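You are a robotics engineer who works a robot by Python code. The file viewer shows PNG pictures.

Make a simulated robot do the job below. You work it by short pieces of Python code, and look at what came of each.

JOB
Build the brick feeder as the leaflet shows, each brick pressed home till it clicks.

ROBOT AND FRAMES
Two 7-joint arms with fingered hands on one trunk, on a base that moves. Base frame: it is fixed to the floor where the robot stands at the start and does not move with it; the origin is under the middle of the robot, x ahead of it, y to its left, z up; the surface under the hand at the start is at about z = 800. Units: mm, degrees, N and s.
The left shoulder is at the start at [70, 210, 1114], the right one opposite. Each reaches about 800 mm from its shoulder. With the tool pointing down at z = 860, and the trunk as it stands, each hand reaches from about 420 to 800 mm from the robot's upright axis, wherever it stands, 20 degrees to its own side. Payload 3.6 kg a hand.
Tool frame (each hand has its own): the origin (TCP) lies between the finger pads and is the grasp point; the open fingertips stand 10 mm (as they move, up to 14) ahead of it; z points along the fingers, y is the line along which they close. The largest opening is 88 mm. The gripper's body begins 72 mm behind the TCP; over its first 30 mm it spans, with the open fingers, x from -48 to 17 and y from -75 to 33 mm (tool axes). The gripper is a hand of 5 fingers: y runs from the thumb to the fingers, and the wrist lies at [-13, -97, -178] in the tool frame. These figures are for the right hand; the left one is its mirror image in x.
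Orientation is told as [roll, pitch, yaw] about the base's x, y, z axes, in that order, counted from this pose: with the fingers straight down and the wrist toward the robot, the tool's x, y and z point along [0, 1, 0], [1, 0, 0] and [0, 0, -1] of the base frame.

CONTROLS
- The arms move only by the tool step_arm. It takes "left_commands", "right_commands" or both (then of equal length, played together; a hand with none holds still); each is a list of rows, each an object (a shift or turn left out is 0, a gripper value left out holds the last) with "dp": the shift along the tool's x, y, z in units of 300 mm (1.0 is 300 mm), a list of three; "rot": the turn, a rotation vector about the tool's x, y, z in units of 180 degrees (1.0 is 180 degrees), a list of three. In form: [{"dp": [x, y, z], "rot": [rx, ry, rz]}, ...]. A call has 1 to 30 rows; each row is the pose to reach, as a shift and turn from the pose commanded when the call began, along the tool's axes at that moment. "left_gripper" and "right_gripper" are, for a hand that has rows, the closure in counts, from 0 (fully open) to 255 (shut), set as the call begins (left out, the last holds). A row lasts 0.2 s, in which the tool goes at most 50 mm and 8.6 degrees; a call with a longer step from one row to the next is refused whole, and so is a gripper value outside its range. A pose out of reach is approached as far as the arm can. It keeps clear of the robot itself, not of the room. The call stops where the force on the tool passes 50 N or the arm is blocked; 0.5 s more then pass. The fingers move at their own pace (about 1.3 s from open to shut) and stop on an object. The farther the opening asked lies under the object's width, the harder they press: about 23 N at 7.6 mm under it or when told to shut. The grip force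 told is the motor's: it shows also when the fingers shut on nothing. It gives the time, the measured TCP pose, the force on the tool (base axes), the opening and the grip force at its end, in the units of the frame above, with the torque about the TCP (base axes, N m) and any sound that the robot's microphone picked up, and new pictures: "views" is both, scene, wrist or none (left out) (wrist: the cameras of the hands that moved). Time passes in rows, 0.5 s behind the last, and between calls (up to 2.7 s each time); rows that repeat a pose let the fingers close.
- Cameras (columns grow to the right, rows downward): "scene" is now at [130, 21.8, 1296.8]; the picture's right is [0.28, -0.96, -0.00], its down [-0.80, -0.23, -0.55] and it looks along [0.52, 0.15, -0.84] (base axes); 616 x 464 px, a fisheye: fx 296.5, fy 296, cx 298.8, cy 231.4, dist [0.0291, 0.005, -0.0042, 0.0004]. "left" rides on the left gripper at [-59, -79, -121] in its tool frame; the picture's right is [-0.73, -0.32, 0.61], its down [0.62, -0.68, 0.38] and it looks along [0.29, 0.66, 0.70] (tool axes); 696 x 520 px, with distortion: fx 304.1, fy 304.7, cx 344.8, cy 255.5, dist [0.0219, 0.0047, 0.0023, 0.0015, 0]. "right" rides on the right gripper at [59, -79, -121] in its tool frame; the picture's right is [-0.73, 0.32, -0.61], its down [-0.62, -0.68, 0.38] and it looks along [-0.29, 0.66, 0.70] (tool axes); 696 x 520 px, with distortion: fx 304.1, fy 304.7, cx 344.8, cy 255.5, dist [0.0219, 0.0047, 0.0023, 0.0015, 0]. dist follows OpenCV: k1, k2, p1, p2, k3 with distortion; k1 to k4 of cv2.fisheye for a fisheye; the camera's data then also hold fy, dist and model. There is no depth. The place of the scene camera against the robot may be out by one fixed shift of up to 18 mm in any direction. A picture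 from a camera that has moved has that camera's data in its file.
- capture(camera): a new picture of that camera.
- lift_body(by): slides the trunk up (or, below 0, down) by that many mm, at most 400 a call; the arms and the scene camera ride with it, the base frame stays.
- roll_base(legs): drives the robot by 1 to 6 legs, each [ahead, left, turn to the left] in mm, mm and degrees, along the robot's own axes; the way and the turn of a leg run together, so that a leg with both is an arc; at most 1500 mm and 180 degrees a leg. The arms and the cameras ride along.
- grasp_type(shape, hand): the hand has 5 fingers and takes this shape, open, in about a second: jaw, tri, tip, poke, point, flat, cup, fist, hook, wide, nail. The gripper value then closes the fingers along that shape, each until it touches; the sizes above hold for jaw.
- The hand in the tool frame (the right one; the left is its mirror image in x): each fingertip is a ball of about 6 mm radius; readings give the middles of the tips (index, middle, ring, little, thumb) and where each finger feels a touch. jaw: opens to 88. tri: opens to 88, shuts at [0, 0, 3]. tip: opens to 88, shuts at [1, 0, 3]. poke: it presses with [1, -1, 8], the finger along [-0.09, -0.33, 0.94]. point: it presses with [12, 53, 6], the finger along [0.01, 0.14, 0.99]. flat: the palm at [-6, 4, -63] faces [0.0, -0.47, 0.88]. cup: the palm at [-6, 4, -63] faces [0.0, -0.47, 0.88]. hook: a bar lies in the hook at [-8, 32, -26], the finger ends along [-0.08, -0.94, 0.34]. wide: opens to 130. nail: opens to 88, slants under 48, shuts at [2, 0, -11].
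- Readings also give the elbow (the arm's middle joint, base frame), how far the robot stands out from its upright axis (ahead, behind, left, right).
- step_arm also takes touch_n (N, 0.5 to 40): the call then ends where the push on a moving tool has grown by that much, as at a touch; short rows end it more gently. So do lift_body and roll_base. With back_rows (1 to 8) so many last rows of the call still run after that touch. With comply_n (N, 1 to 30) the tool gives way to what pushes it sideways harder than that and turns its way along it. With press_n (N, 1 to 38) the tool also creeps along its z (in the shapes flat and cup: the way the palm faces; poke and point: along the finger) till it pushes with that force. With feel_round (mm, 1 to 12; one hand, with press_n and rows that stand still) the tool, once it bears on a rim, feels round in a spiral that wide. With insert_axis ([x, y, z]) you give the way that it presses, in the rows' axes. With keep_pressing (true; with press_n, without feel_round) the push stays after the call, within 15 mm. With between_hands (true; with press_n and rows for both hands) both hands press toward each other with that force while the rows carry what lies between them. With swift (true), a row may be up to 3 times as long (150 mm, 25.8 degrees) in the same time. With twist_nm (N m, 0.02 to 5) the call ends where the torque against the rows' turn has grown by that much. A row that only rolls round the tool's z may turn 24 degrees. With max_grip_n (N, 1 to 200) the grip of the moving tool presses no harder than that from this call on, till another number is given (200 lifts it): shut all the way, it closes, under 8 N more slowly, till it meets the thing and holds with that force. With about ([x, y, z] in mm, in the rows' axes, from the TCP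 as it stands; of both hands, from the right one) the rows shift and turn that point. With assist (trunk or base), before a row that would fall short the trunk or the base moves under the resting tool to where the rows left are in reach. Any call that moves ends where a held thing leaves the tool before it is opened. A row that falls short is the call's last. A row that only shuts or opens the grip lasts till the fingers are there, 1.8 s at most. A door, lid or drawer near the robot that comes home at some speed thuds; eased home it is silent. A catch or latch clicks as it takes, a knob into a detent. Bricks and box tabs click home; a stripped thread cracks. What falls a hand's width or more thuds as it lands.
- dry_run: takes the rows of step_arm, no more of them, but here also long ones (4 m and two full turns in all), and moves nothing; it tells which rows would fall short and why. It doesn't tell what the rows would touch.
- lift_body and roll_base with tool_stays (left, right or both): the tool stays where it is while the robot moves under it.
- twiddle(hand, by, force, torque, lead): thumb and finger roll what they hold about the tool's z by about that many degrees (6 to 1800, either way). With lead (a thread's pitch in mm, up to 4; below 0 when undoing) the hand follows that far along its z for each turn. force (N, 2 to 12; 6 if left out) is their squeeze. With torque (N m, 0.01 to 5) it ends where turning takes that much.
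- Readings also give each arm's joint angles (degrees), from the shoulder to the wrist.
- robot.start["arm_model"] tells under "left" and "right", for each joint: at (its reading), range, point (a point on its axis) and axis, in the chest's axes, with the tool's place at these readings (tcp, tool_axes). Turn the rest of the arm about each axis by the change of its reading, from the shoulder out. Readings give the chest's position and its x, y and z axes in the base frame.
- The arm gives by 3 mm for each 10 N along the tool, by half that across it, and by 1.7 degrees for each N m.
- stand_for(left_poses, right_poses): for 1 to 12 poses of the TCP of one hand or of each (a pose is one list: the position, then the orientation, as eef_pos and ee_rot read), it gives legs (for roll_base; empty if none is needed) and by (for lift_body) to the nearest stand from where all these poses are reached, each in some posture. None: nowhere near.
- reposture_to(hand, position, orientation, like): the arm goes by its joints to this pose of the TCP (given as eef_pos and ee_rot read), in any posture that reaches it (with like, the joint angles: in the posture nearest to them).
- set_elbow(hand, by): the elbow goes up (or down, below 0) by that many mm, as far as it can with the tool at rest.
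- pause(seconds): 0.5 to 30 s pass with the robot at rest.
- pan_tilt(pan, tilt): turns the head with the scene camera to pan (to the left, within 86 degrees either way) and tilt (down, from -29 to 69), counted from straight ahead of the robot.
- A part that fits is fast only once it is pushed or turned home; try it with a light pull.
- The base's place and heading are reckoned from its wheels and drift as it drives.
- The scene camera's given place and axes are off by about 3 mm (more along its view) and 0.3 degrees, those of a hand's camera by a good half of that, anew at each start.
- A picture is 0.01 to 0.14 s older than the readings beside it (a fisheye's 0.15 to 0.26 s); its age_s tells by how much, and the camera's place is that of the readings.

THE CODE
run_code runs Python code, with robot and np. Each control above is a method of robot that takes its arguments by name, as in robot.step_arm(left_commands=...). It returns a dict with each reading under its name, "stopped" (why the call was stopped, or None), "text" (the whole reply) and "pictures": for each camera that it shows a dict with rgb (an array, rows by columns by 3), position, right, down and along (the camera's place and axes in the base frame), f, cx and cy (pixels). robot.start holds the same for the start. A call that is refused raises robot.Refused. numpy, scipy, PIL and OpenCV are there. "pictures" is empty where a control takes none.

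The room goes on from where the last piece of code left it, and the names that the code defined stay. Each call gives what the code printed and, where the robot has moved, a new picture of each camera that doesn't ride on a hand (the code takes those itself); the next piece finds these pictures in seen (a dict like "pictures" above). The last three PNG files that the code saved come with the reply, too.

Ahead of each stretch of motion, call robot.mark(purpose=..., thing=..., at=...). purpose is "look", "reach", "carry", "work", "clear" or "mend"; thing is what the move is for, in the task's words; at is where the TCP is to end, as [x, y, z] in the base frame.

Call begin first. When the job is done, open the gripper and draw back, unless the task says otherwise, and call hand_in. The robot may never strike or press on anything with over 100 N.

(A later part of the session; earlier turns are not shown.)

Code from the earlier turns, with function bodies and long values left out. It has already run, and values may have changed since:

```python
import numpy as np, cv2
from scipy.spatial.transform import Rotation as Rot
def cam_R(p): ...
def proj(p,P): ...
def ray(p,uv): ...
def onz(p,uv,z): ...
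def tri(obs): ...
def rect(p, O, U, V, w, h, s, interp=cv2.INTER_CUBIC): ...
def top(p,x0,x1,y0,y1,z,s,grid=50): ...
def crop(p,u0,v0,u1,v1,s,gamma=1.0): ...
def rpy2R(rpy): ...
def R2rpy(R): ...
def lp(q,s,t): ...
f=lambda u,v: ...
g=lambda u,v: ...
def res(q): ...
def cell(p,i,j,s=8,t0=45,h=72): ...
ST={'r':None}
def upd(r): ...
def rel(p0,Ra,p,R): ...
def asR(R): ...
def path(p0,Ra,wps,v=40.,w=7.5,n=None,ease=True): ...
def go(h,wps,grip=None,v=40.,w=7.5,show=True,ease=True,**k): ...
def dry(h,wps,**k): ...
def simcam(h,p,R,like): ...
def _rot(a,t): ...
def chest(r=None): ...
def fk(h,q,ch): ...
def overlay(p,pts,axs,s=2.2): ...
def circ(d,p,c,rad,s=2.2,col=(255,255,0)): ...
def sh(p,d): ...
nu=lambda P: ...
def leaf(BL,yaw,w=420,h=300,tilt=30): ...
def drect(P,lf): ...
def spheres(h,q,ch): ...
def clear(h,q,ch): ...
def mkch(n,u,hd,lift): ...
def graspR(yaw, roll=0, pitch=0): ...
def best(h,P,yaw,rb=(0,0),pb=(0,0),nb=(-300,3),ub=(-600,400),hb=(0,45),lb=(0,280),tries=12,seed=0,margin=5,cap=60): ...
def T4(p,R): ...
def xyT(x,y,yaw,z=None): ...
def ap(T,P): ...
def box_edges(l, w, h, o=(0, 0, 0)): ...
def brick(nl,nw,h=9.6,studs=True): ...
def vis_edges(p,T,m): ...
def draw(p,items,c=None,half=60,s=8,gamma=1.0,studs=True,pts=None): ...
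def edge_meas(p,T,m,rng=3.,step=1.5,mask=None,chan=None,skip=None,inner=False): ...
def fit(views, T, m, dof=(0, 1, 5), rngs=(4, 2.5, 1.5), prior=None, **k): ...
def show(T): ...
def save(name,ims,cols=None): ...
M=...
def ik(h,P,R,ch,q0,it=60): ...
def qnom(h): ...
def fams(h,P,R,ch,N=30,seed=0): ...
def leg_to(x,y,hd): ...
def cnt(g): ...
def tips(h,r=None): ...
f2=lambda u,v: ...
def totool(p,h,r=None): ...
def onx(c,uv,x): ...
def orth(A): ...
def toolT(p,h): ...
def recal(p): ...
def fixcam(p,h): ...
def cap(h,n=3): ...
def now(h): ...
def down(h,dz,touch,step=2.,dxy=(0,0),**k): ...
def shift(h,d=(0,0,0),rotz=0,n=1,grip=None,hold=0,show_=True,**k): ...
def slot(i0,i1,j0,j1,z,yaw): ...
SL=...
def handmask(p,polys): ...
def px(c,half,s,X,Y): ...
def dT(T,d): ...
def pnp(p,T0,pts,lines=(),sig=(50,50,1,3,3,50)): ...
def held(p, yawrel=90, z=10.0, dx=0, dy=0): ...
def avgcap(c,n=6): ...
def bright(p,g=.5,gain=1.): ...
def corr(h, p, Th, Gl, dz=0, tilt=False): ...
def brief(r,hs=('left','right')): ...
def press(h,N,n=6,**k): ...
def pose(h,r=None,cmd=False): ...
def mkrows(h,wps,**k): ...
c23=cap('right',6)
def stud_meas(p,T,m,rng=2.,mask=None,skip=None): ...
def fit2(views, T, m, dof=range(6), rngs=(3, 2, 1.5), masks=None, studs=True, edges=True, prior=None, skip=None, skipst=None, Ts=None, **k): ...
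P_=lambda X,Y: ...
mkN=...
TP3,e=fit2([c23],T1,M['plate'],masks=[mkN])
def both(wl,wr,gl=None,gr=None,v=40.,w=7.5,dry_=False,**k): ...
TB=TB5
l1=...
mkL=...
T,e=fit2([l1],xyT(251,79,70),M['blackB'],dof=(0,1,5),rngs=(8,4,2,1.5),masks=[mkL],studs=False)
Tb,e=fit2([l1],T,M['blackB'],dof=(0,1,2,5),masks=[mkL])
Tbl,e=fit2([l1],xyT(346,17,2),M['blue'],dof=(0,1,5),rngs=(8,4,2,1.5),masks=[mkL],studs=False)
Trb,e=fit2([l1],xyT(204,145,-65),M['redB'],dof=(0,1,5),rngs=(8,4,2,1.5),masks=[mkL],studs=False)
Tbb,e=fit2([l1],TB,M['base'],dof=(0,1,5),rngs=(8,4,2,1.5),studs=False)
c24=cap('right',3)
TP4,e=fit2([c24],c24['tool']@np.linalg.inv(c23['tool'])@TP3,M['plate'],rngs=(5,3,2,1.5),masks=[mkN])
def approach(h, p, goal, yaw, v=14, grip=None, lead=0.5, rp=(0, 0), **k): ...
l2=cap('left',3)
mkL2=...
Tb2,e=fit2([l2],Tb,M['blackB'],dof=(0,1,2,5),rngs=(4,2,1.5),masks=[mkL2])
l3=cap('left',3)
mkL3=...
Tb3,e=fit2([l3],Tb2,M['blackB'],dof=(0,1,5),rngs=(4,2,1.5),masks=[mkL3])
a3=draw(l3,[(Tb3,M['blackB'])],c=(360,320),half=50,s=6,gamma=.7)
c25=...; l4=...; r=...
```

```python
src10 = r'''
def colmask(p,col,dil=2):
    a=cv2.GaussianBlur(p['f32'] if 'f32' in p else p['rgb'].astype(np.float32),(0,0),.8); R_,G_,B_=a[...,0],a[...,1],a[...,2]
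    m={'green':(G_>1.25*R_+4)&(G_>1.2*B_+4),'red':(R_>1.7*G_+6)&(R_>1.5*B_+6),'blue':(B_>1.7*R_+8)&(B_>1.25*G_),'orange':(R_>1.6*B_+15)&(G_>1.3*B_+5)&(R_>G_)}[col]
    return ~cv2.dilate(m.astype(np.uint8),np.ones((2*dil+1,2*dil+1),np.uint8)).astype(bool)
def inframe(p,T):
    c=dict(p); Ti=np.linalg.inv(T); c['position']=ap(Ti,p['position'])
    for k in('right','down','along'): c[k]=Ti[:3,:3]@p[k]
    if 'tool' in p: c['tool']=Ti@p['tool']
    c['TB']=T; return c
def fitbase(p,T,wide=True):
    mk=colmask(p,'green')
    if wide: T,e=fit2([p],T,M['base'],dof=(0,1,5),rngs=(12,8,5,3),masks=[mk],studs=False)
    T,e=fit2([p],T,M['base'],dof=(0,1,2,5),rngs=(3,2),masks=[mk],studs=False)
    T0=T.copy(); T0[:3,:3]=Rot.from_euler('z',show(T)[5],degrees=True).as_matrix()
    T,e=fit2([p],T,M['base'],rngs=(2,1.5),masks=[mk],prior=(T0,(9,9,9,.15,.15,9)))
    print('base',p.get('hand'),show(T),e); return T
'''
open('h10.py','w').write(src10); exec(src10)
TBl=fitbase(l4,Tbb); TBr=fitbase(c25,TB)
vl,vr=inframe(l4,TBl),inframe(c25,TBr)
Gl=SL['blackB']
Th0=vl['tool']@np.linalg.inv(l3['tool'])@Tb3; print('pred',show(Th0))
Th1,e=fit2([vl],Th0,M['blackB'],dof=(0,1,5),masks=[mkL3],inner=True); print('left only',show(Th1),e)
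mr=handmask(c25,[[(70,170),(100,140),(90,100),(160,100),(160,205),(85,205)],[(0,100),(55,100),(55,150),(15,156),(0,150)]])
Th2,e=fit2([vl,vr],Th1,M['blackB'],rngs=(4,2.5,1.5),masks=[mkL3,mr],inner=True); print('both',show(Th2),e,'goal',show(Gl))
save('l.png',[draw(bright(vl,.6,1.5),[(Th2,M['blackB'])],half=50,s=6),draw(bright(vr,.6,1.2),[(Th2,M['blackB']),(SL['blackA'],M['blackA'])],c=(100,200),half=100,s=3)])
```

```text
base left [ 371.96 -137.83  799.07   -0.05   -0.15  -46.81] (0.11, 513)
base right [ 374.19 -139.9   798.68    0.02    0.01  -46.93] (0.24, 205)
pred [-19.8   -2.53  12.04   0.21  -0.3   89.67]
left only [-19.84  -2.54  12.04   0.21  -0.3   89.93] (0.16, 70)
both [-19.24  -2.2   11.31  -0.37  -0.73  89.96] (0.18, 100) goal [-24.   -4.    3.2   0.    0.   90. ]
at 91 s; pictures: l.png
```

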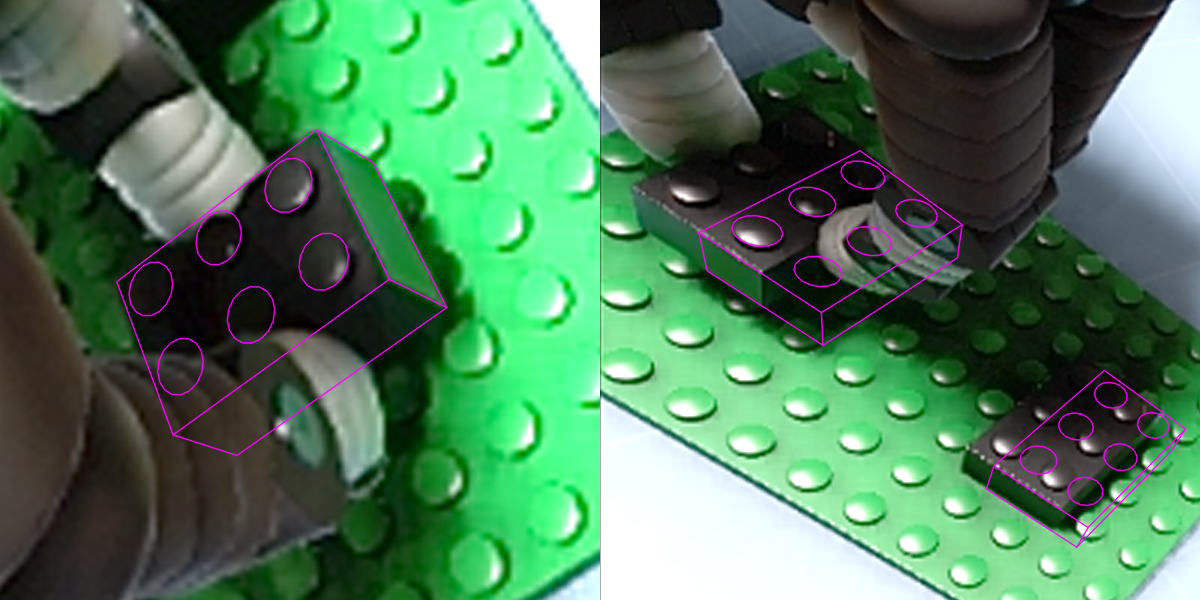

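```python
def fitbase(p,T,wide=True):
    mk=colmask(p,'green')
    if wide:
        g=~colmask(p,'green',0); a=p['rgb'].astype(int); mat=(a[...,2]>a[...,1]+4)&(a[...,1]>a[...,0]+4)&(a[...,2]>70)
        def pts(m):
            v,u=np.nonzero(m[::2,::2]); P=onz(p,np.c_[u,v]*2.,T[2,3]+2.); P=ap(np.linalg.inv(T),P); return P[(np.abs(P[:,0])<66)&(np.abs(P[:,1])<50),:2]
        A,B=pts(g),pts(mat); bestv=None
        for th in np.radians(np.arange(-4,4.1,1)):
            Rm=np.array([[np.cos(th),np.sin(th)],[-np.sin(th),np.cos(th)]]); A2,B2=A@Rm.T,B@Rm.T
            xs=np.arange(-12,12.1,1)
            ax,ay=(np.abs(A2[:,:1]-xs)<48).astype(np.float32),(np.abs(A2[:,1:]-xs)<32).astype(np.float32)
            bx,by=(np.abs(B2[:,:1]-xs)<48).astype(np.float32),(np.abs(B2[:,1:]-xs)<32).astype(np.float32)
            sc=ax.T@ay-bx.T@by; i,j=np.unravel_index(np.argmax(sc),sc.shape)
            if bestv is None or sc[i,j]>bestv[0]: bestv=(sc[i,j],th,xs[i],xs[j])
        T=T@xyT(0,0,np.degrees(bestv[1]),0)@xyT(bestv[2],bestv[3],0,0)
    T,e=fit2([p],T,M['base'],dof=(0,1,2,5),rngs=(4,3,2),masks=[mk],studs=False)
    T0=T.copy(); T0[:3,:3]=Rot.from_euler('z',show(T)[5],degrees=True).as_matrix()
    T,e=fit2([p],T,M['base'],rngs=(2,1.5),masks=[mk],prior=(T0,(9,9,9,.15,.15,9)))
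    print('base',p.get('hand'),show(T),e); return T
TBl=fitbase(l4,Tbb); TBr=fitbase(c25,TB)
vl,vr=inframe(l4,TBl),inframe(c25,TBr)
Th2,e=fit2([vl,vr],Th1,M['blackB'],rngs=(5,3,2,1.5),masks=[mkL3,mr],inner=True); print('both',show(Th2),e,'goal',show(Gl))
Ta,e=fit2([vr],SL['blackA'],M['blackA'],dof=(0,1,5),inner=True); print('A',show(Ta),e)
save('l.png',[draw(bright(vl,.6,1.5),[(Th2,M['blackB'])],half=50,s=6),draw(bright(vr,.6,1.2),[(Th2,M['blackB']),(SL['blackA'],M['blackA'])],c=(100,200),half=100,s=3)])
```

```text
base left [ 371.96 -137.83  799.07   -0.05   -0.15  -46.81] (0.11, 513)
base right [ 370.95 -136.61  798.9    -0.06    0.1   -46.88] (0.14, 503)
both [-19.34  -2.3   11.5   -0.43  -0.72  89.79] (0.18, 98) goal [-24.   -4.    3.2   0.    0.   90. ]
A [23.89 -4.08  3.2   0.    0.   90.3 ] (0.25, 100)
at 91 s; pictures: l.png
```

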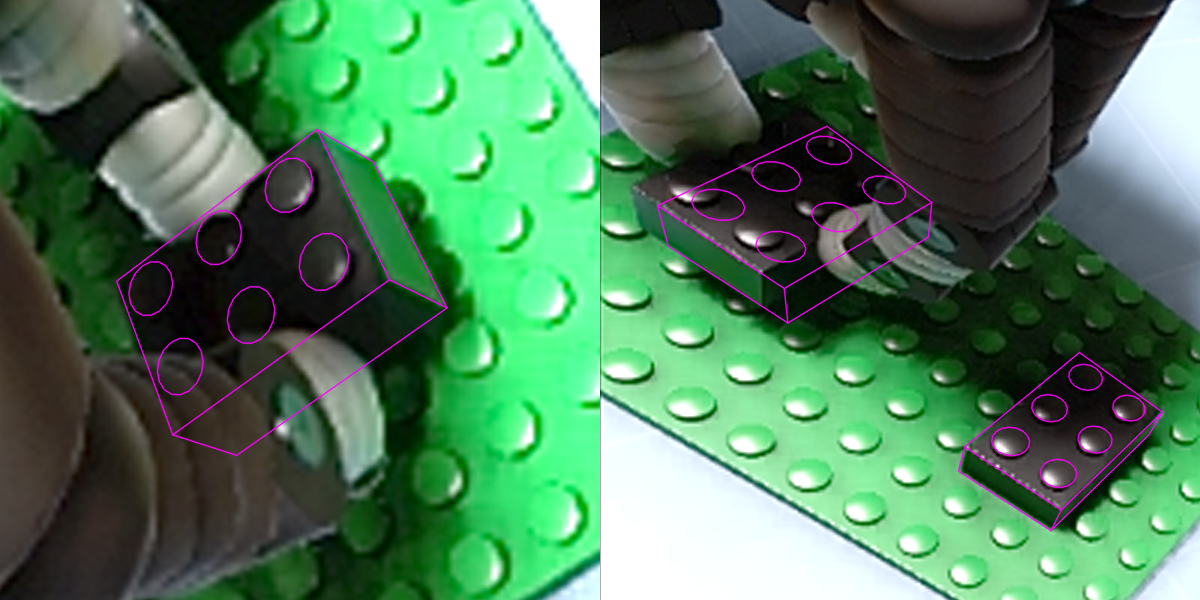

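```python
def along(v,T,t):
    d=T[:3,3]+[0,0,5]-v['position']; d/=np.linalg.norm(d); T2=T.copy(); T2[:3,3]+=t*d; return T2
def stereo(vs,T,m,masks,ts=(-4,-2,0,2),**k):
    res=[]
    for t in ts:
        T2,e=fit2(vs,along(vs[0],T,t),m,rngs=(3,2,1.5),masks=masks,inner=True,**k)
        n=sum(1 for v,mk in zip(vs,masks) for q,u,nv in edge_meas(v,T2,m,1.5,mask=mk,inner=True) if abs((proj(v,ap(T2,q))-u)@nv)<.7)
        res.append((n,T2,e)); print('   ',t,show(T2),e,n)
    return max(res,key=lambda x:x[0])[1]
Th2=stereo([vl,vr],Th1,M['blackB'],[mkL3,mr],ts=(-5,-3.5,-2,0))
print(show(np.linalg.inv(vl['tool'])@Th2))
save('l.png',[draw(bright(vl,.6,1.5),[(Th2,M['blackB'])],half=50,s=6),draw(bright(vr,.6,1.2),[(Th2,M['blackB'])],c=(60,170),half=60,s=5)])
```

```text
-5 [-22.75  -4.05  15.87   3.34  -0.61  90.31] (0.29, 110) 62
    -3.5 [-21.4   -3.43  14.32   0.87  -0.67  89.69] (0.18, 134) 76
    -2 [-21.4   -3.43  14.32   0.86  -0.67  89.69] (0.18, 134) 76
    0 [-19.36  -2.3   11.5   -0.32  -0.65  89.76] (0.18, 101) 58
[  -0.41   -0.92   11.17 -179.3     0.71    0.96]
at 91 s; pictures: l.png
```

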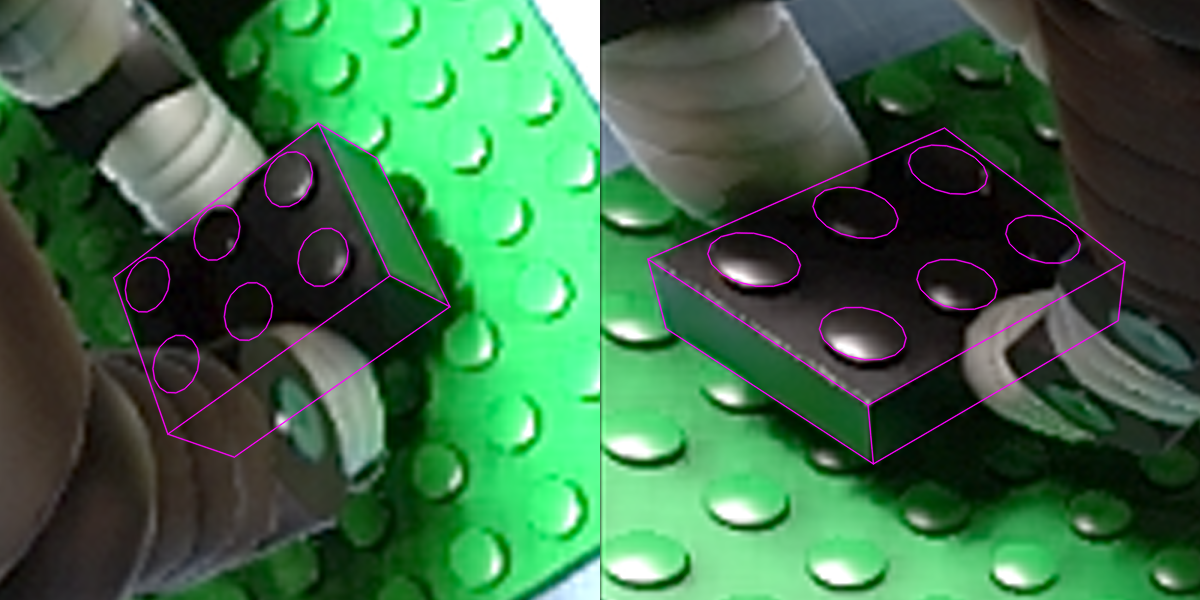

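```python
src11 = r'''
def reltool(v,Th,Gl,zabove,tilt=False):
    G=Gl.copy(); G[2,3]+=zabove
    if not tilt:
        rv=Rot.from_matrix(G[:3,:3]@Th[:3,:3].T).as_rotvec(); G[:3,:3]=Rot.from_rotvec([0,0,rv[2]]).as_matrix()@Th[:3,:3]
    return np.linalg.inv(v['tool'])@G@np.linalg.inv(Th)@v['tool']
def rowof(D,k=1.,extra=(0,0,0)):
    return {'dp':[float(x) for x in (D[:3,3]*k+np.array(extra))/300],'rot':[float(x) for x in Rot.from_matrix(D[:3,:3]).as_rotvec()*k/np.pi]}
def align(h,v,Th,Gl,zabove,tilt=False,n=None,**k):
    D=reltool(v,Th,Gl,zabove,tilt); print('move',show(D))
    n=n or max(2,int(np.ceil(max(np.linalg.norm(D[:3,3])/5,np.degrees(Rot.from_matrix(D[:3,:3]).magnitude())/4))))
    r=upd(robot.step_arm(**{h+'_commands':[rowof(D,(i+1)/n) for i in range(n)]},**k)); brief(r,(h,)); return r
def setdown(h,v,Th,Gl,touch=2.5,over=2.5,tilt=False,step=.7,**k):
    z=Th[2,3]-Gl[2,3]; D=reltool(v,Th,Gl,z,tilt); print('move',show(D),'down',round(z,1))
    dn=v['tool'][:3,:3].T@np.array([0,0,-1.]); n=int(np.ceil((z+over)/step))
    rows=[rowof(D)]*2+[rowof(D,1,dn*(z+over)*(i+1)/n) for i in range(n)]
    r=upd(robot.step_arm(**{h+'_commands':rows},touch_n=touch,**k)); brief(r,(h,)); return r
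def views(n=6,hs=('left','right')):
    out=[]
    for h in hs:
        p=cap(h,n); TBs[h]=fitbase(p,TBs[h]); out.append(inframe(p,TBs[h]))
    return out
'''
open('h11.py','w').write(src11); exec(src11)
TBs={'left':TBl,'right':TBr}
IH=np.linalg.inv(vl['tool'])@Th2
r=align('left',vl,Th2,Gl,3.3)
vl,vr=views()
def fingmask(v,vo,h,r=None):
    # mask, in view v, of the fingers of the hand whose own view is vo
    r=r or ST['r']; tp=np.array(r[h+'_fingertips']); m=np.zeros(v['rgb'].shape[:2],np.uint8)
    for i,sg in((0,1),(4,-1)):
        for dy,dz,rad in((0,0,6.5),(3,-5,7),(7,-11,7.5),(12,-20,8),(15,-28,8)):
            P=ap(vo['tool'],tp[i]+[0,sg*dy,dz]); uv=proj(v,P); rr=np.linalg.norm(proj(v,P+v['right']*rad)-uv); r2=np.linalg.norm(proj(v,P+v['down']*rad)-uv)
            cv2.circle(m,(int(uv[0]),int(uv[1])),int((rr+r2)/2),1,-1)
    return m.astype(bool)
mr=fingmask(vr,vl,'left')
Th,e=fit2([vl,vr],vl['tool']@IH,M['blackB'],rngs=(3,2,1.5),masks=[mkL3,mr],inner=True,prior=(vl['tool']@IH,(3,3,1,1.5,1.5,3))); print(show(Th),e,show(vl['tool']@IH))
save('l.png',[draw(bright(vl,.6,1.5),[(Th,M['blackB'])],half=50,s=6),draw(bright(vr,.6,1.2),[(Th,M['blackB'])],c=(60,170),half=60,s=5)])
```

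```text
move [-0.53 -2.58  7.83 -0.   -0.   -0.3 ]
t=92.1 stopped=None
 left pos [352.8, -123.1, 818.8] rot [-0.1, 0.0, -46.2] F [-0.7, -0.4, -0.7] M [0.0, 0.03, 0.04] gap 12.2 grip 6.7 q [80, 15, -118, 95, 53, -26, 34]
   tips [[0.0, 11.9, 3.0], [6.7, -1.4, -49.0], [0.0, -12.4, 2.1]]
  > left_touch: [[0.7, 7.9, 2.3], -, -, -, [0.3, -7.2, 1.8]]
  > right_touch: [[-2.2, 15.4, -5.0], -, -, -, [-1.7, -17.6, -4.2]]
base left [ 371.74 -138.91  800.04   -0.07   -0.2   -46.74] (0.11, 462)
base right [ 371.08 -136.57  798.82   -0.03    0.05  -46.91] (0.14, 500)
[-24.37  -3.67   7.25   1.12  -0.1   89.93] (0.2, 146) [-24.25  -3.46   7.16   0.84  -0.67  89.61]
at 92 s; pictures: scene, l.png
```

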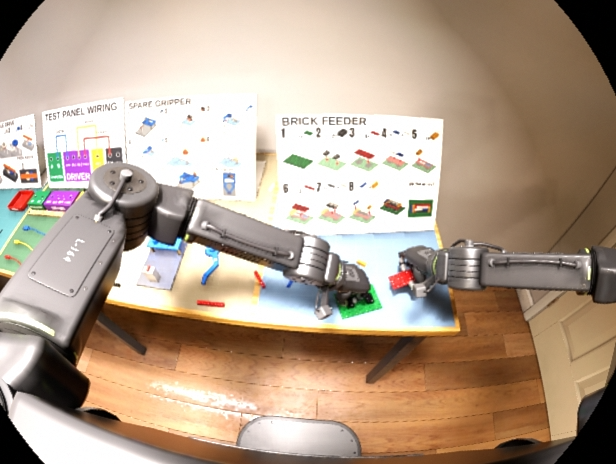

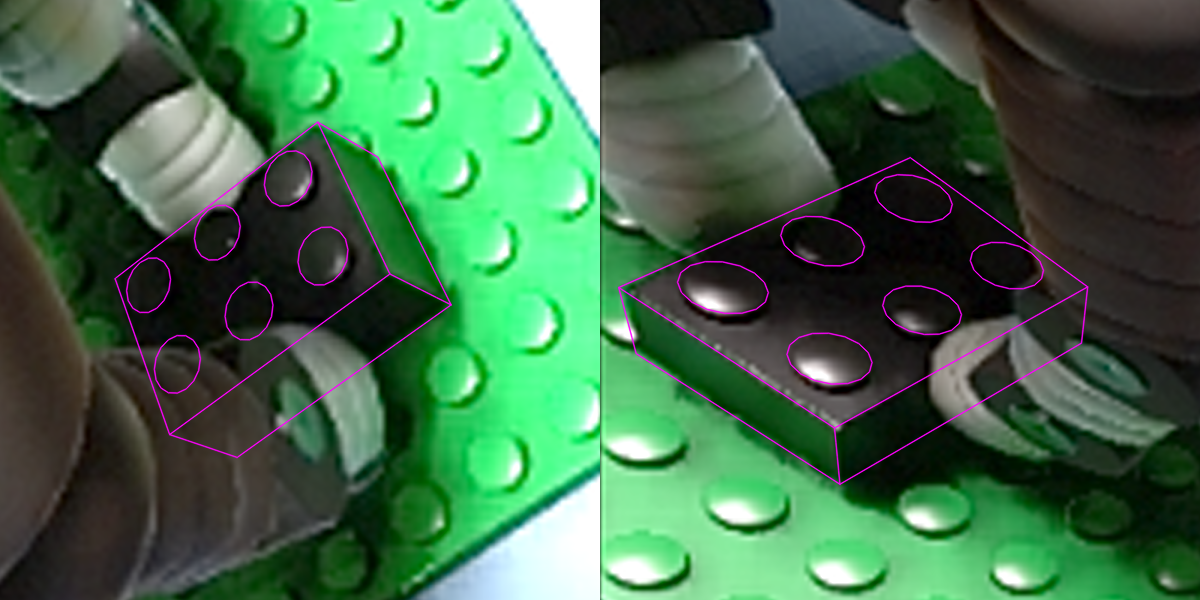

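```python
IH=np.linalg.inv(vl['tool'])@Th
r=setdown('left',vl,Th,Gl,touch=3)
vl,vr=views()
mr=fingmask(vr,vl,'left')
Th,e=fit2([vl,vr],vl['tool']@IH,M['blackB'],rngs=(3,2,1.5),masks=[mkL3,mr],inner=True,prior=(vl['tool']@IH,(3,3,1,1.5,1.5,3))); print(show(Th),e,show(vl['tool']@IH))
save('l.png',[draw(bright(vl,.6,1.5),[(Th,M['blackB'])],half=50,s=6),draw(bright(vr,.6,1.2),[(Th,M['blackB'])],c=(60,170),half=60,s=5)])
```

```text
move [-0.33  0.37 -0.   -0.   -0.   -0.07] down 4.1
t=94.5 stopped=stopped in row 9 (left hand): the force on the tool changed by as much as was asked; the commanded pose now lies on the row's line, as far along as the tool got
 left pos [351.5, -125.3, 815.3] rot [0.0, 0.0, -46.1] F [0.6, -0.3, 0.7] M [-0.03, -0.01, -0.01] gap 12.2 grip 7.0 q [79, 15, -118, 95, 52, -27, 34]
   tips [[0.0, 11.9, 3.0], [6.7, -1.4, -49.0], [0.0, -12.4, 2.1]]
  > left_touch: [[-0.3, 7.9, 2.7], -, -, -, [0.2, -7.2, 2.6]]
  > right_touch: [[-2.0, 14.4, -4.5], -, -, -, [-2.0, -16.9, -4.9]]
base left [ 371.87 -138.    799.15   -0.03   -0.19  -46.85] (0.12, 457)
base right [ 370.99 -136.64  798.84   -0.02    0.06  -46.9 ] (0.12, 472)
[-23.91  -5.31   4.92   1.03  -0.74  90.51] (0.23, 154) [-23.98  -5.47   4.56   1.14  -0.11  89.98]
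at 94 s; pictures: scene, l.png
```

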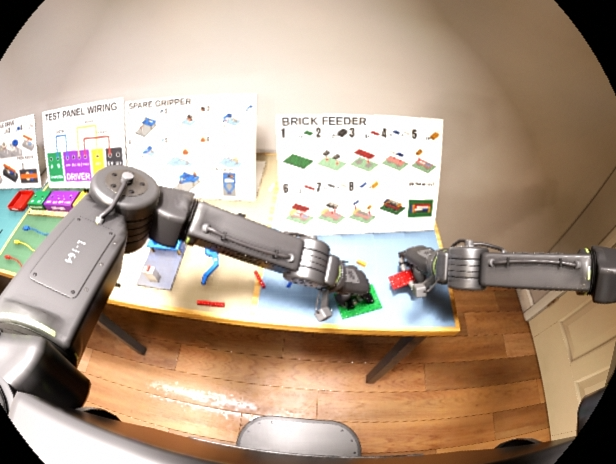

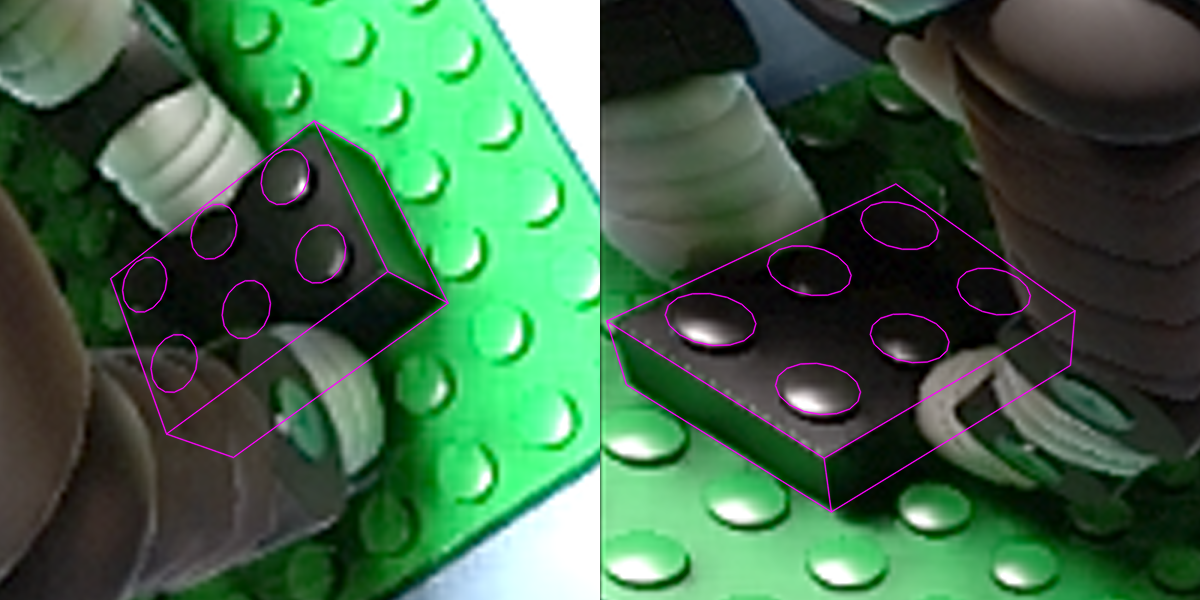

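```python
def slide(h,v,Th,Gl,N=3,gain=1.15,n=4,hold=3,**k):
    D=reltool(v,Th,Gl,Th[2,3]-Gl[2,3]); print('slide',show(D))
    ax=v['tool'][:3,:3].T@np.array([0,0,-1.])
    rows=[rowof(D,gain*(i+1)/n) for i in range(n)]; rows+=[rows[-1]]*hold
    if ax[2]<.99: k['insert_axis']=ax.tolist()
    r=upd(robot.step_arm(**{h+'_commands':rows},press_n=N,**k)); brief(r,(h,)); return r
IH=np.linalg.inv(vl['tool'])@Th
robot.mark(purpose='work',thing='second black 2x3 brick',at=[352,-124,814])
r=slide('left',vl,Th,Gl)
vl,vr=views()
mr=fingmask(vr,vl,'left')
Th,e=fit2([vl,vr],vl['tool']@IH,M['blackB'],rngs=(3,2,1.5),masks=[mkL3,mr],inner=True,prior=(vl['tool']@IH,(3,3,1,1.5,1.5,3))); print(show(Th),e,show(vl['tool']@IH))
save('l.png',[draw(bright(vl,.6,1.5),[(Th,M['blackB'])],half=50,s=6),draw(bright(vr,.6,1.2),[(Th,M['blackB'])],c=(60,170),half=60,s=5)])
```

```text
slide [ 1.3  -0.07 -0.    0.    0.    0.52]
t=96.3 stopped=None
 left pos [352.4, -123.2, 815.0] rot [-0.2, -0.1, -46.6] F [-0.5, -0.4, 3.0] M [-0.04, -0.07, -0.02] gap 12.1 grip 7.1 q [80, 15, -119, 94, 53, -26, 33]
   tips [[0.0, 11.9, 3.0], [6.7, -1.4, -49.0], [-0.7, -11.9, 1.8]]
  > left_mean force: [-0.43, -0.13, 2.53]
  > left_touch: [[-1.5, 10.1, 4.8], -, -, -, [-1.1, -7.4, 2.6]]
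  > right_touch: [[-1.6, 15.0, -5.1], -, -, -, [-1.4, -17.4, -5.7]]
base left [ 373.4  -137.93  800.05   -0.01   -0.16  -46.89] (0.12, 462)
base right [ 371.31 -136.8   798.83   -0.01    0.05  -46.94] (0.13, 481)
[-23.97  -3.85   4.38   1.21  -1.14  89.92] (0.14, 158) [-23.84  -3.67   4.35   1.02  -0.7   90.05]
at 96 s; pictures: scene, l.png
```

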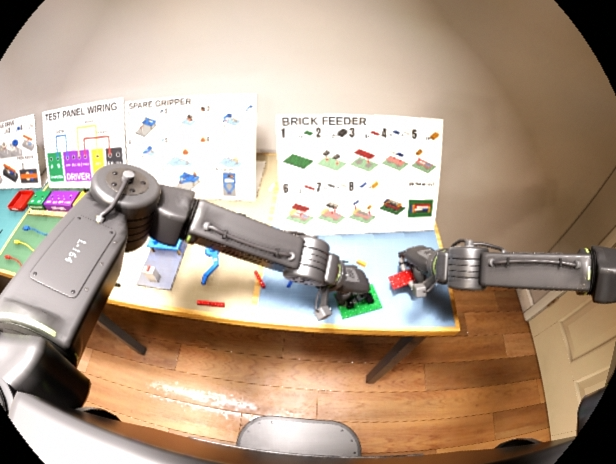

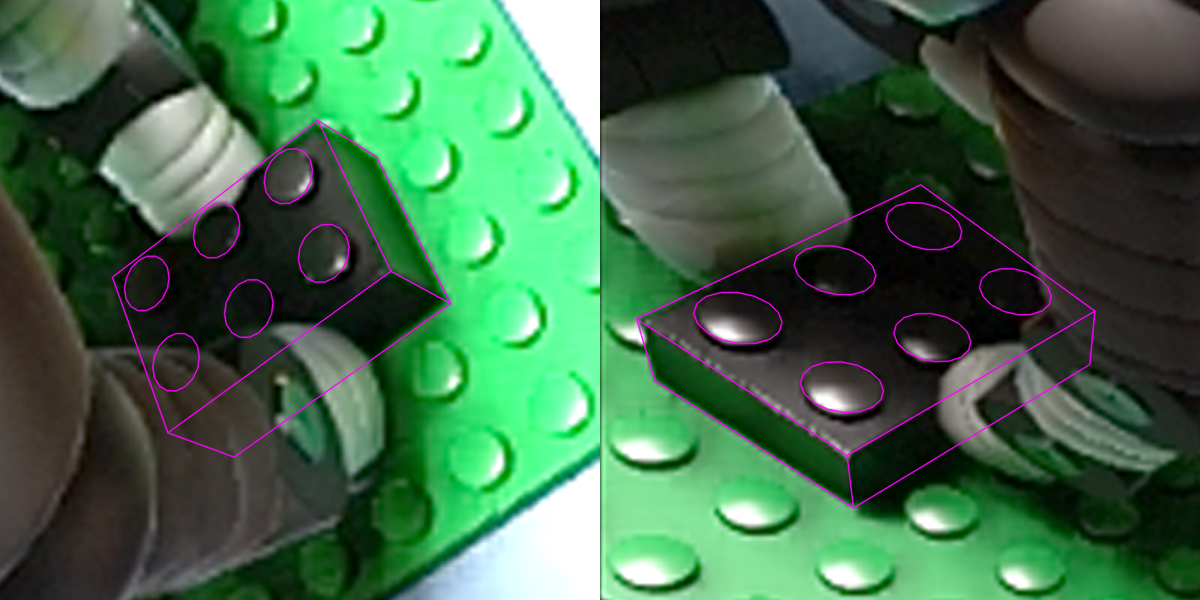

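```python
def release(h,gap,up,hold=2,dxy=(0,0),**k):
    p0,Ra=pose(h); n=max(2,int(np.ceil(up/7)))
    rows=[{'dp':[0,0,0]}]*hold+[rel(p0,Ra,p0+[dxy[0]*(i+1)/n,dxy[1]*(i+1)/n,up*(i+1)/n],Ra) for i in range(n)]
    r=upd(robot.step_arm(**{h+'_commands':rows,h+'_gripper':cnt(gap)},**k)); brief(r,(h,)); return r
r=release('left',21,15)
vl,vr=views()
mr=fingmask(vr,vl,'left'); ml=fingmask(vl,vl,'left')
Th,e=fit2([vl,vr],Th,M['blackB'],rngs=(3,2,1.5),masks=[ml,mr],inner=True,prior=(Gl,(3,3,3,1.5,1.5,3))); print(show(Th),e,'tool',show(vl['tool']))
save('l.png',[draw(bright(vl,.6,1.5),[(Th,M['blackB'])],half=50,s=6),draw(bright(vr,.6,1.2),[(Th,M['blackB'])],c=(60,170),half=60,s=5)])
```

```text
t=98.5 stopped=None
 left pos [353.1, -123.3, 829.6] rot [-0.1, -0.1, -46.7] F [0.4, 0.0, 0.0] M [0.04, -0.03, 0.01] gap 19.1 grip 0.0 q [81, 15, -118, 96, 55, -27, 33]
   tips [[-0.7, 17.1, 3.6], [7.2, -3.6, -40.7], [0.2, -16.6, 3.3]]
  > right_touch: [[-2.3, 15.3, -5.1], -, -, -, [-1.8, -17.2, -6.0]]
base left [ 371.01 -137.93  799.9    -0.09   -0.18  -46.89] (0.12, 532)
base right [ 370.98 -136.47  798.78   -0.04    0.07  -46.92] (0.14, 523)
[-23.89  -3.87   4.32   0.97  -1.06  89.63] (0.19, 166) tool [ -22.44   -3.09   29.3  -179.79    0.05   90.19]
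at 99 s; pictures: scene, l.png
```

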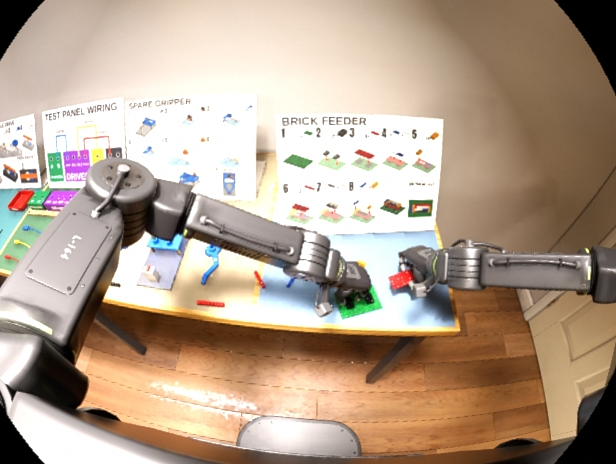

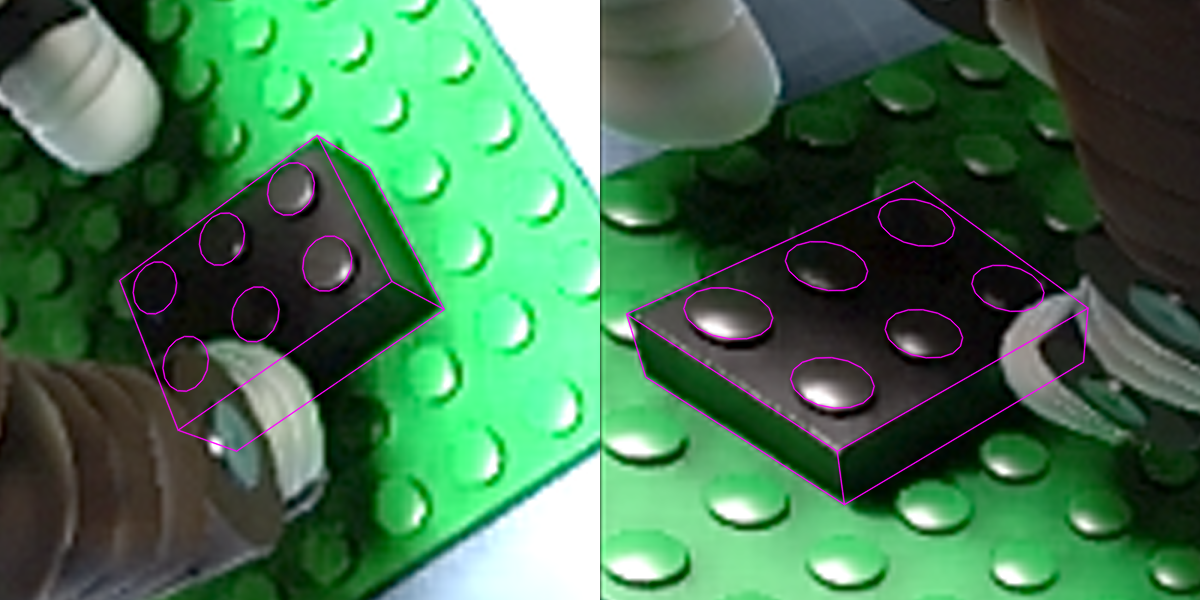

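```python
def shiftB(h,v,d,n=1,grip=None,hold=0,**k):
    # shift given in the base plate's frame
    e=v['tool'][:3,:3].T@np.array(d,float); rows=[{'dp':[float(x) for x in e*(i+1)/n/300]} for i in range(n)]; rows+=[rows[-1]]*hold
    a={h+'_commands':rows}
    if grip is not None: a[h+'_gripper']=int(grip)
    r=upd(robot.step_arm(**a,**k)); brief(r,(h,)); return r
r=shiftB('left',vl,(-1.3,-0.7,-1),grip=cnt(1),hold=1,max_grip_n=5)
r=press('left',32,12)
```

```text
t=99.6 stopped=None
 left pos [351.9, -122.8, 827.4] rot [-0.1, -0.1, -46.7] F [0.1, 0.8, -0.7] M [0.02, -0.02, -0.02] gap 0.3 grip 4.6 q [81, 15, -118, 96, 54, -27, 33]
   tips [[-2.3, 4.4, 4.2], [7.4, -3.7, -40.6], [0.4, -6.2, 2.5]]
  > right_touch: [[-1.1, 15.3, -5.1], -, -, -, [-2.2, -17.0, -5.1]]
t=102.1 stopped=None
 left pos [353.9, -125.0, 823.1] rot [-0.1, -0.7, -46.7] F [3.2, 0.7, 32.5] M [-0.14, 0.02, 0.02] gap 0.3 grip 5.1 q [80, 15, -118, 95, 54, -26, 32]
   tips [[-2.2, -0.5, 2.4], [7.4, -3.7, -40.6], [0.9, -9.1, 4.4]]
  > left_mean force: [2.64, 0.76, 24.85]
  > left_touch: [[-2.6, 1.9, 7.3], -, -, -, -]
  > right_touch: [[-1.8, 14.7, -4.7], -, -, -, [-1.4, -17.2, -5.2]]
  > heard: click
at 102 s; pictures: scene
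```

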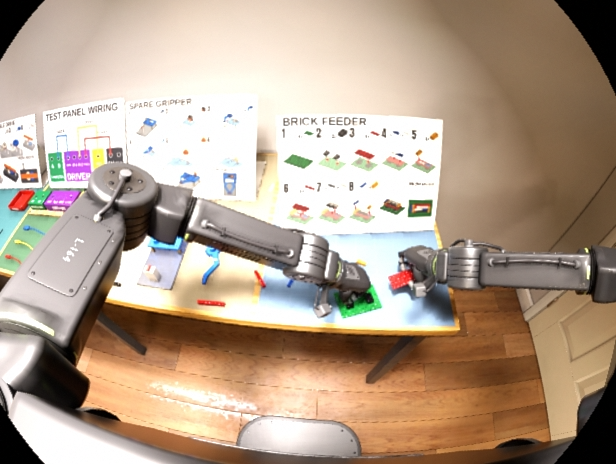

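```python
TB=TBs['left']
Wl=ap(TB,[-85,45,46]); print(Wl)
p0=pose('left')[0]
robot.mark(purpose='clear',thing='second black 2x3 brick',at=Wl.tolist())
r=go('left',[(p0+[0,0,12],[0,0,-46.7]),(Wl,[0,0,-46.7])],v=25)
vl,vr=views()
for k in('blackA','blackB'):
    T,e=fit2([vl,vr],SL[k],M[k],inner=True,dof=(0,1,2,5)); print(k,show(T),e)
c26=vr
T0=vr['tool']@np.linalg.inv(c24['tool'])@TP4
Tp,e=fit2([vr],T0,M['plate'],rngs=(5,3,2,1.5),masks=[mkN]); print('plate',show(Tp),e,show(T0))
save('l.png',[draw(vl,[(SL['blackA'],M['blackA']),(SL['blackB'],M['blackB'])],c=(380,220),half=120,s=2.6,gamma=.8),draw(vr,[(Tp,M['plate']),(SL['blackB'],M['blackB'])],c=(200,250),half=200,s=1.56,gamma=.8)])
```

```text
[345.73 -44.97 845.56]
t=104.3 stopped=None
 left pos [343.2, -41.8, 844.0] rot [0.1, 0.6, -46.7] F [0.6, -0.2, -0.3] M [0.0, -0.02, 0.01] gap 0.3 grip 4.8 q [90, 25, -126, 101, 67, -19, 20]
   tips [[-0.9, 4.8, 4.2], [7.5, -3.1, -45.4], [1.3, -3.9, 3.2]]
  > right_touch: [[-1.7, 15.2, -4.5], -, -, -, [-4.2, -16.3, -4.6]]
base left [ 371.81 -138.04  799.43    0.02   -0.14  -46.84] (0.1, 713)
base right [ 371.05 -136.49  798.82    0.02    0.13  -46.94] (0.1, 617)
blackA [23.96 -3.96  3.06  0.    0.   90.34] (0.2, 238)
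blackB [-24.08  -3.98   3.     0.     0.    89.96] (0.18, 229)
plate [110.75   1.53  52.    -0.33 -12.63   0.55] (0.11, 221) [110.33   1.4   51.85  -0.16 -11.08  -0.3 ]
at 106 s; pictures: scene, l.png
```

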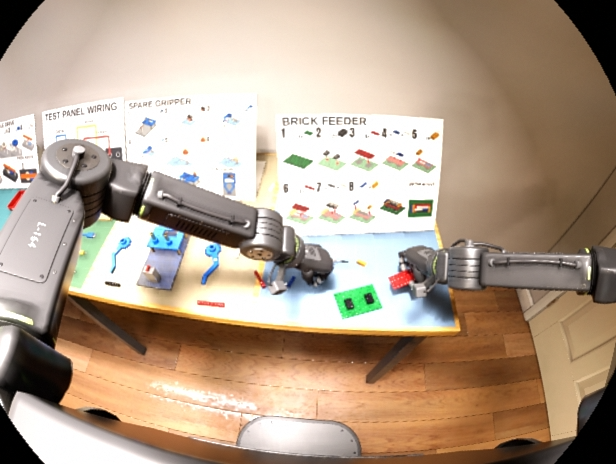

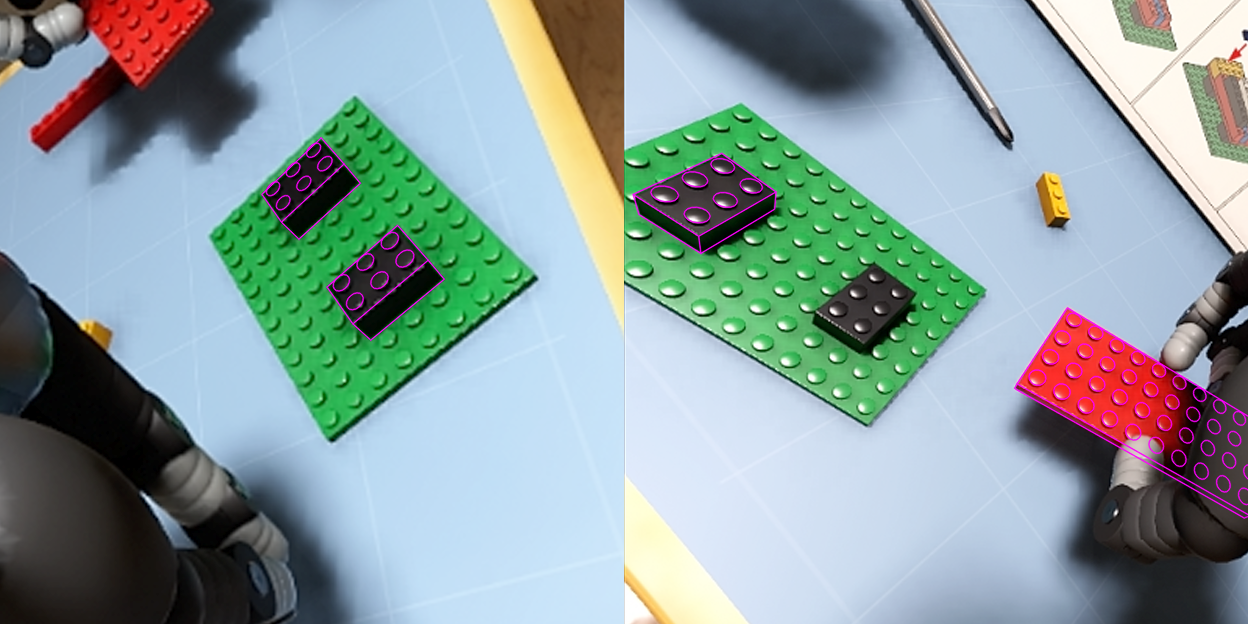

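```python
Gl=SL['plate']; IH=np.linalg.inv(vr['tool'])@Tp
def goB(h,v,Ttools,**k):
    # waypoints for the tool, given in the base plate's frame of view v
    p0,Ra=pose(h); T0=T4(p0,Ra); wps=[]
    for T in Ttools:
        W=T0@np.linalg.inv(v['tool'])@T; wps.append((W[:3,3],W[:3,:3]))
    if k.pop('dry_',False): return dry(h,wps)
    return go(h,wps,**k)
up=lambda T,z,x=0,y=0:dT(T,np.array([x,y,z,0,0,0.]))
robot.mark(purpose='carry',thing='red 4x10 plate',at=ap(TB,[0,0,11]).tolist())
r=goB('right',vr,[up(Gl,22,20)@np.linalg.inv(IH),up(Gl,5.5)@np.linalg.inv(IH)],v=22,w=4)
vl,vr=views()
Th,e=fit2([vr],vr['tool']@IH,M['plate'],rngs=(4,3,2,1.5),masks=[mkN]); print('r only',show(Th),e,show(vr['tool']@IH))
ml=colmask(vl,'red',1)
Th,e=fit2([vl,vr],Th,M['plate'],rngs=(3,2,1.5),masks=[ml,mkN]); print(show(Th),e)
save('l.png',[draw(vl,[(Th,M['plate'])],half=70,s=4.5,gamma=.7),draw(vr,[(Th,M['plate'])],half=90,s=3.5,gamma=.7)])
```

```text
Traceback (most recent call last):
  File "code65", line 12, in <module>
    r=goB('right',vr,[up(Gl,22,20)@np.linalg.inv(IH),up(Gl,5.5)@np.linalg.inv(IH)],v=22,w=4)
TypeError: goB() got multiple values for argument 'v'
at 106 s; pictures: none, as the robot has not moved
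```

```python
def goB(h,view,Ttools,**k):
    p0,Ra=pose(h); T0=T4(p0,Ra); wps=[]
    for T in Ttools:
        W=T0@np.linalg.inv(view['tool'])@T; wps.append((W[:3,3],W[:3,:3]))
    if k.pop('dry_',False): return dry(h,wps)
    return go(h,wps,**k)
r=goB('right',vr,[up(Gl,22,20)@np.linalg.inv(IH),up(Gl,5.5)@np.linalg.inv(IH)],v=22,w=4)
vl,vr=views()
Th,e=fit2([vr],vr['tool']@IH,M['plate'],rngs=(4,3,2,1.5),masks=[mkN]); print('r only',show(Th),e,show(vr['tool']@IH))
ml=colmask(vl,'red',1)
Th,e=fit2([vl,vr],Th,M['plate'],rngs=(3,2,1.5),masks=[ml,mkN]); print(show(Th),e)
save('l.png',[draw(vl,[(Th,M['plate'])],half=70,s=4.5,gamma=.7),draw(vr,[(Th,M['plate'])],half=90,s=3.5,gamma=.7)])
```

```text
t=109.9 stopped=None
 right pos [369.4, -138.5, 815.4] rot [12.7, -0.1, 42.5] F [-0.8, -0.7, -0.5] M [-0.02, -0.02, 0.03] gap 26.0 grip 4.9 q [73, 47, -116, 114, 19, -39, 91]
   tips [[2.4, 19.2, -10.4], [-7.0, -3.1, -48.3], [0.1, -20.3, -11.2]]
  > right_touch: [[-1.9, 15.0, -6.6], -, -, -, [-1.9, -17.1, -5.0]]
base left [ 371.76 -138.03  799.39    0.01   -0.1   -46.83] (0.13, 370)
base right [ 369.58 -136.77  798.79    0.06   -0.02  -46.91] (0.09, 262)
r only [-0.11 -0.87 18.01  1.1  -1.64 -1.49] (0.09, 226) [ 0.39 -0.65 18.1  -0.    0.18  0.18]
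[-0.1  -1.   18.25  0.95 -1.97 -1.62] (0.12, 530)
at 110 s; pictures: scene, l.png
```

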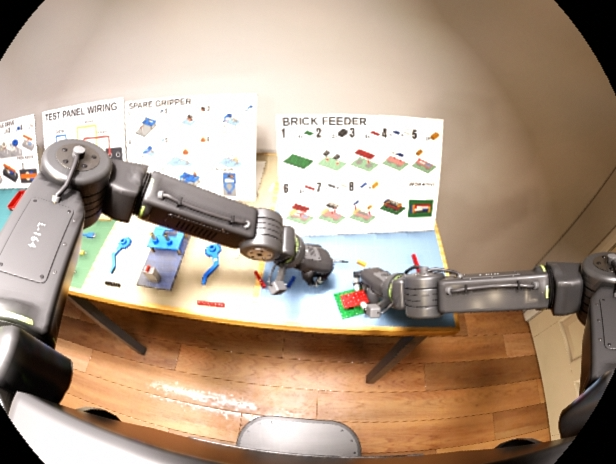

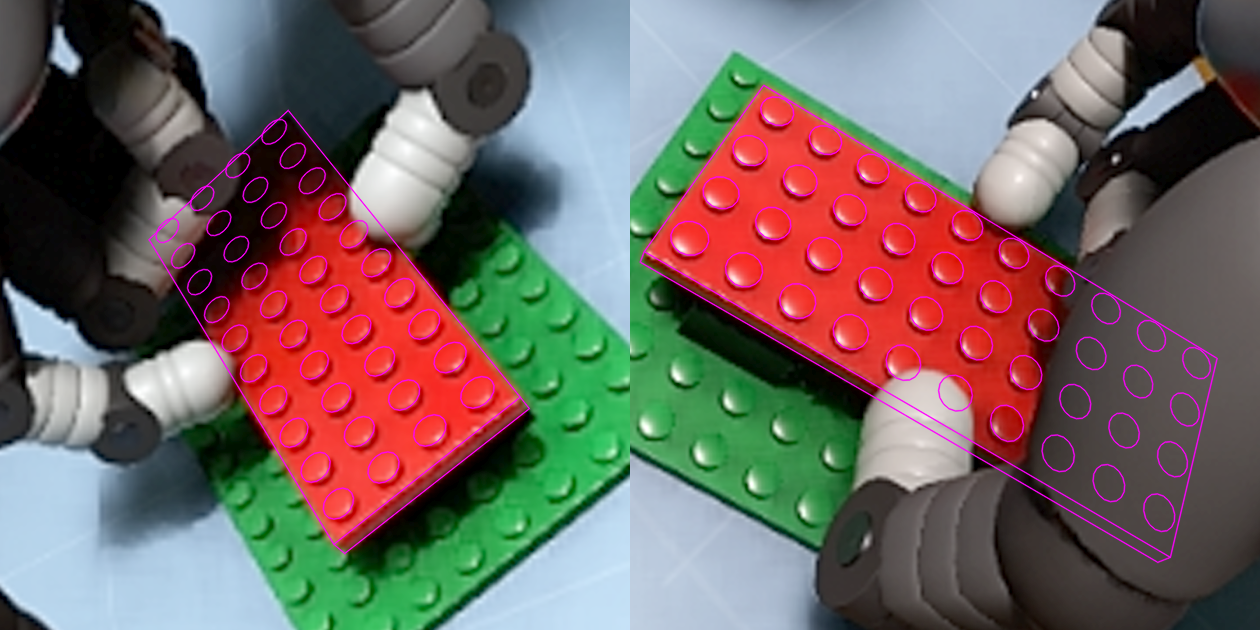

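```python
IH=np.linalg.inv(vr['tool'])@Th
r=setdown('right',vr,Th,Gl,touch=2,over=2.)
def meas(name,T0,masks,vs=None,show_=True,**k):
    vs=vs or [vl,vr]
    T,e=fit2(vs,T0,M[name],masks=masks,**k); print(name,show(T),e,'pred',show(T0)); return T
vl,vr=views()
Th=meas('plate',vr['tool']@IH,[colmask(vl,'red',1),mkN],rngs=(4,3,2,1.5))
save('l.png',[draw(vl,[(Th,M['plate'])],half=70,s=4.5,gamma=.7),draw(vr,[(Th,M['plate'])],half=90,s=3.5,gamma=.7)])
```

```text
move [-0.08  1.   -0.01  0.35  0.01 -1.56] down 5.5
t=112.8 stopped=stopped in row 11 (right hand): the force on the tool changed by as much as was asked; the commanded pose now lies on the row's line, as far along as the tool got
 right pos [370.8, -137.7, 810.3] rot [12.8, 0.1, 43.9] F [-0.9, -0.6, -0.7] M [-0.02, -0.02, 0.01] gap 26.0 grip 4.9 q [73, 47, -116, 113, 19, -37, 90]
   tips [[2.4, 19.2, -10.4], [-7.0, -3.1, -48.3], [1.5, -21.5, -11.5]]
  > right_touch: [[-2.8, 15.2, -6.5], -, -, -, [-1.8, -17.3, -4.8]]
base left [ 371.65 -137.9   799.53   -0.     -0.14  -46.84] (0.14, 336)
base right [ 371.18 -136.97  798.85    0.05   -0.02  -46.86] (0.1, 277)
plate [-0.46  0.54 14.59  0.44 -0.17 -0.29] (0.12, 536) pred [-0.32  0.46 14.49  0.85 -1.89 -0.21]
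at 114 s; pictures: scene, l.png
```

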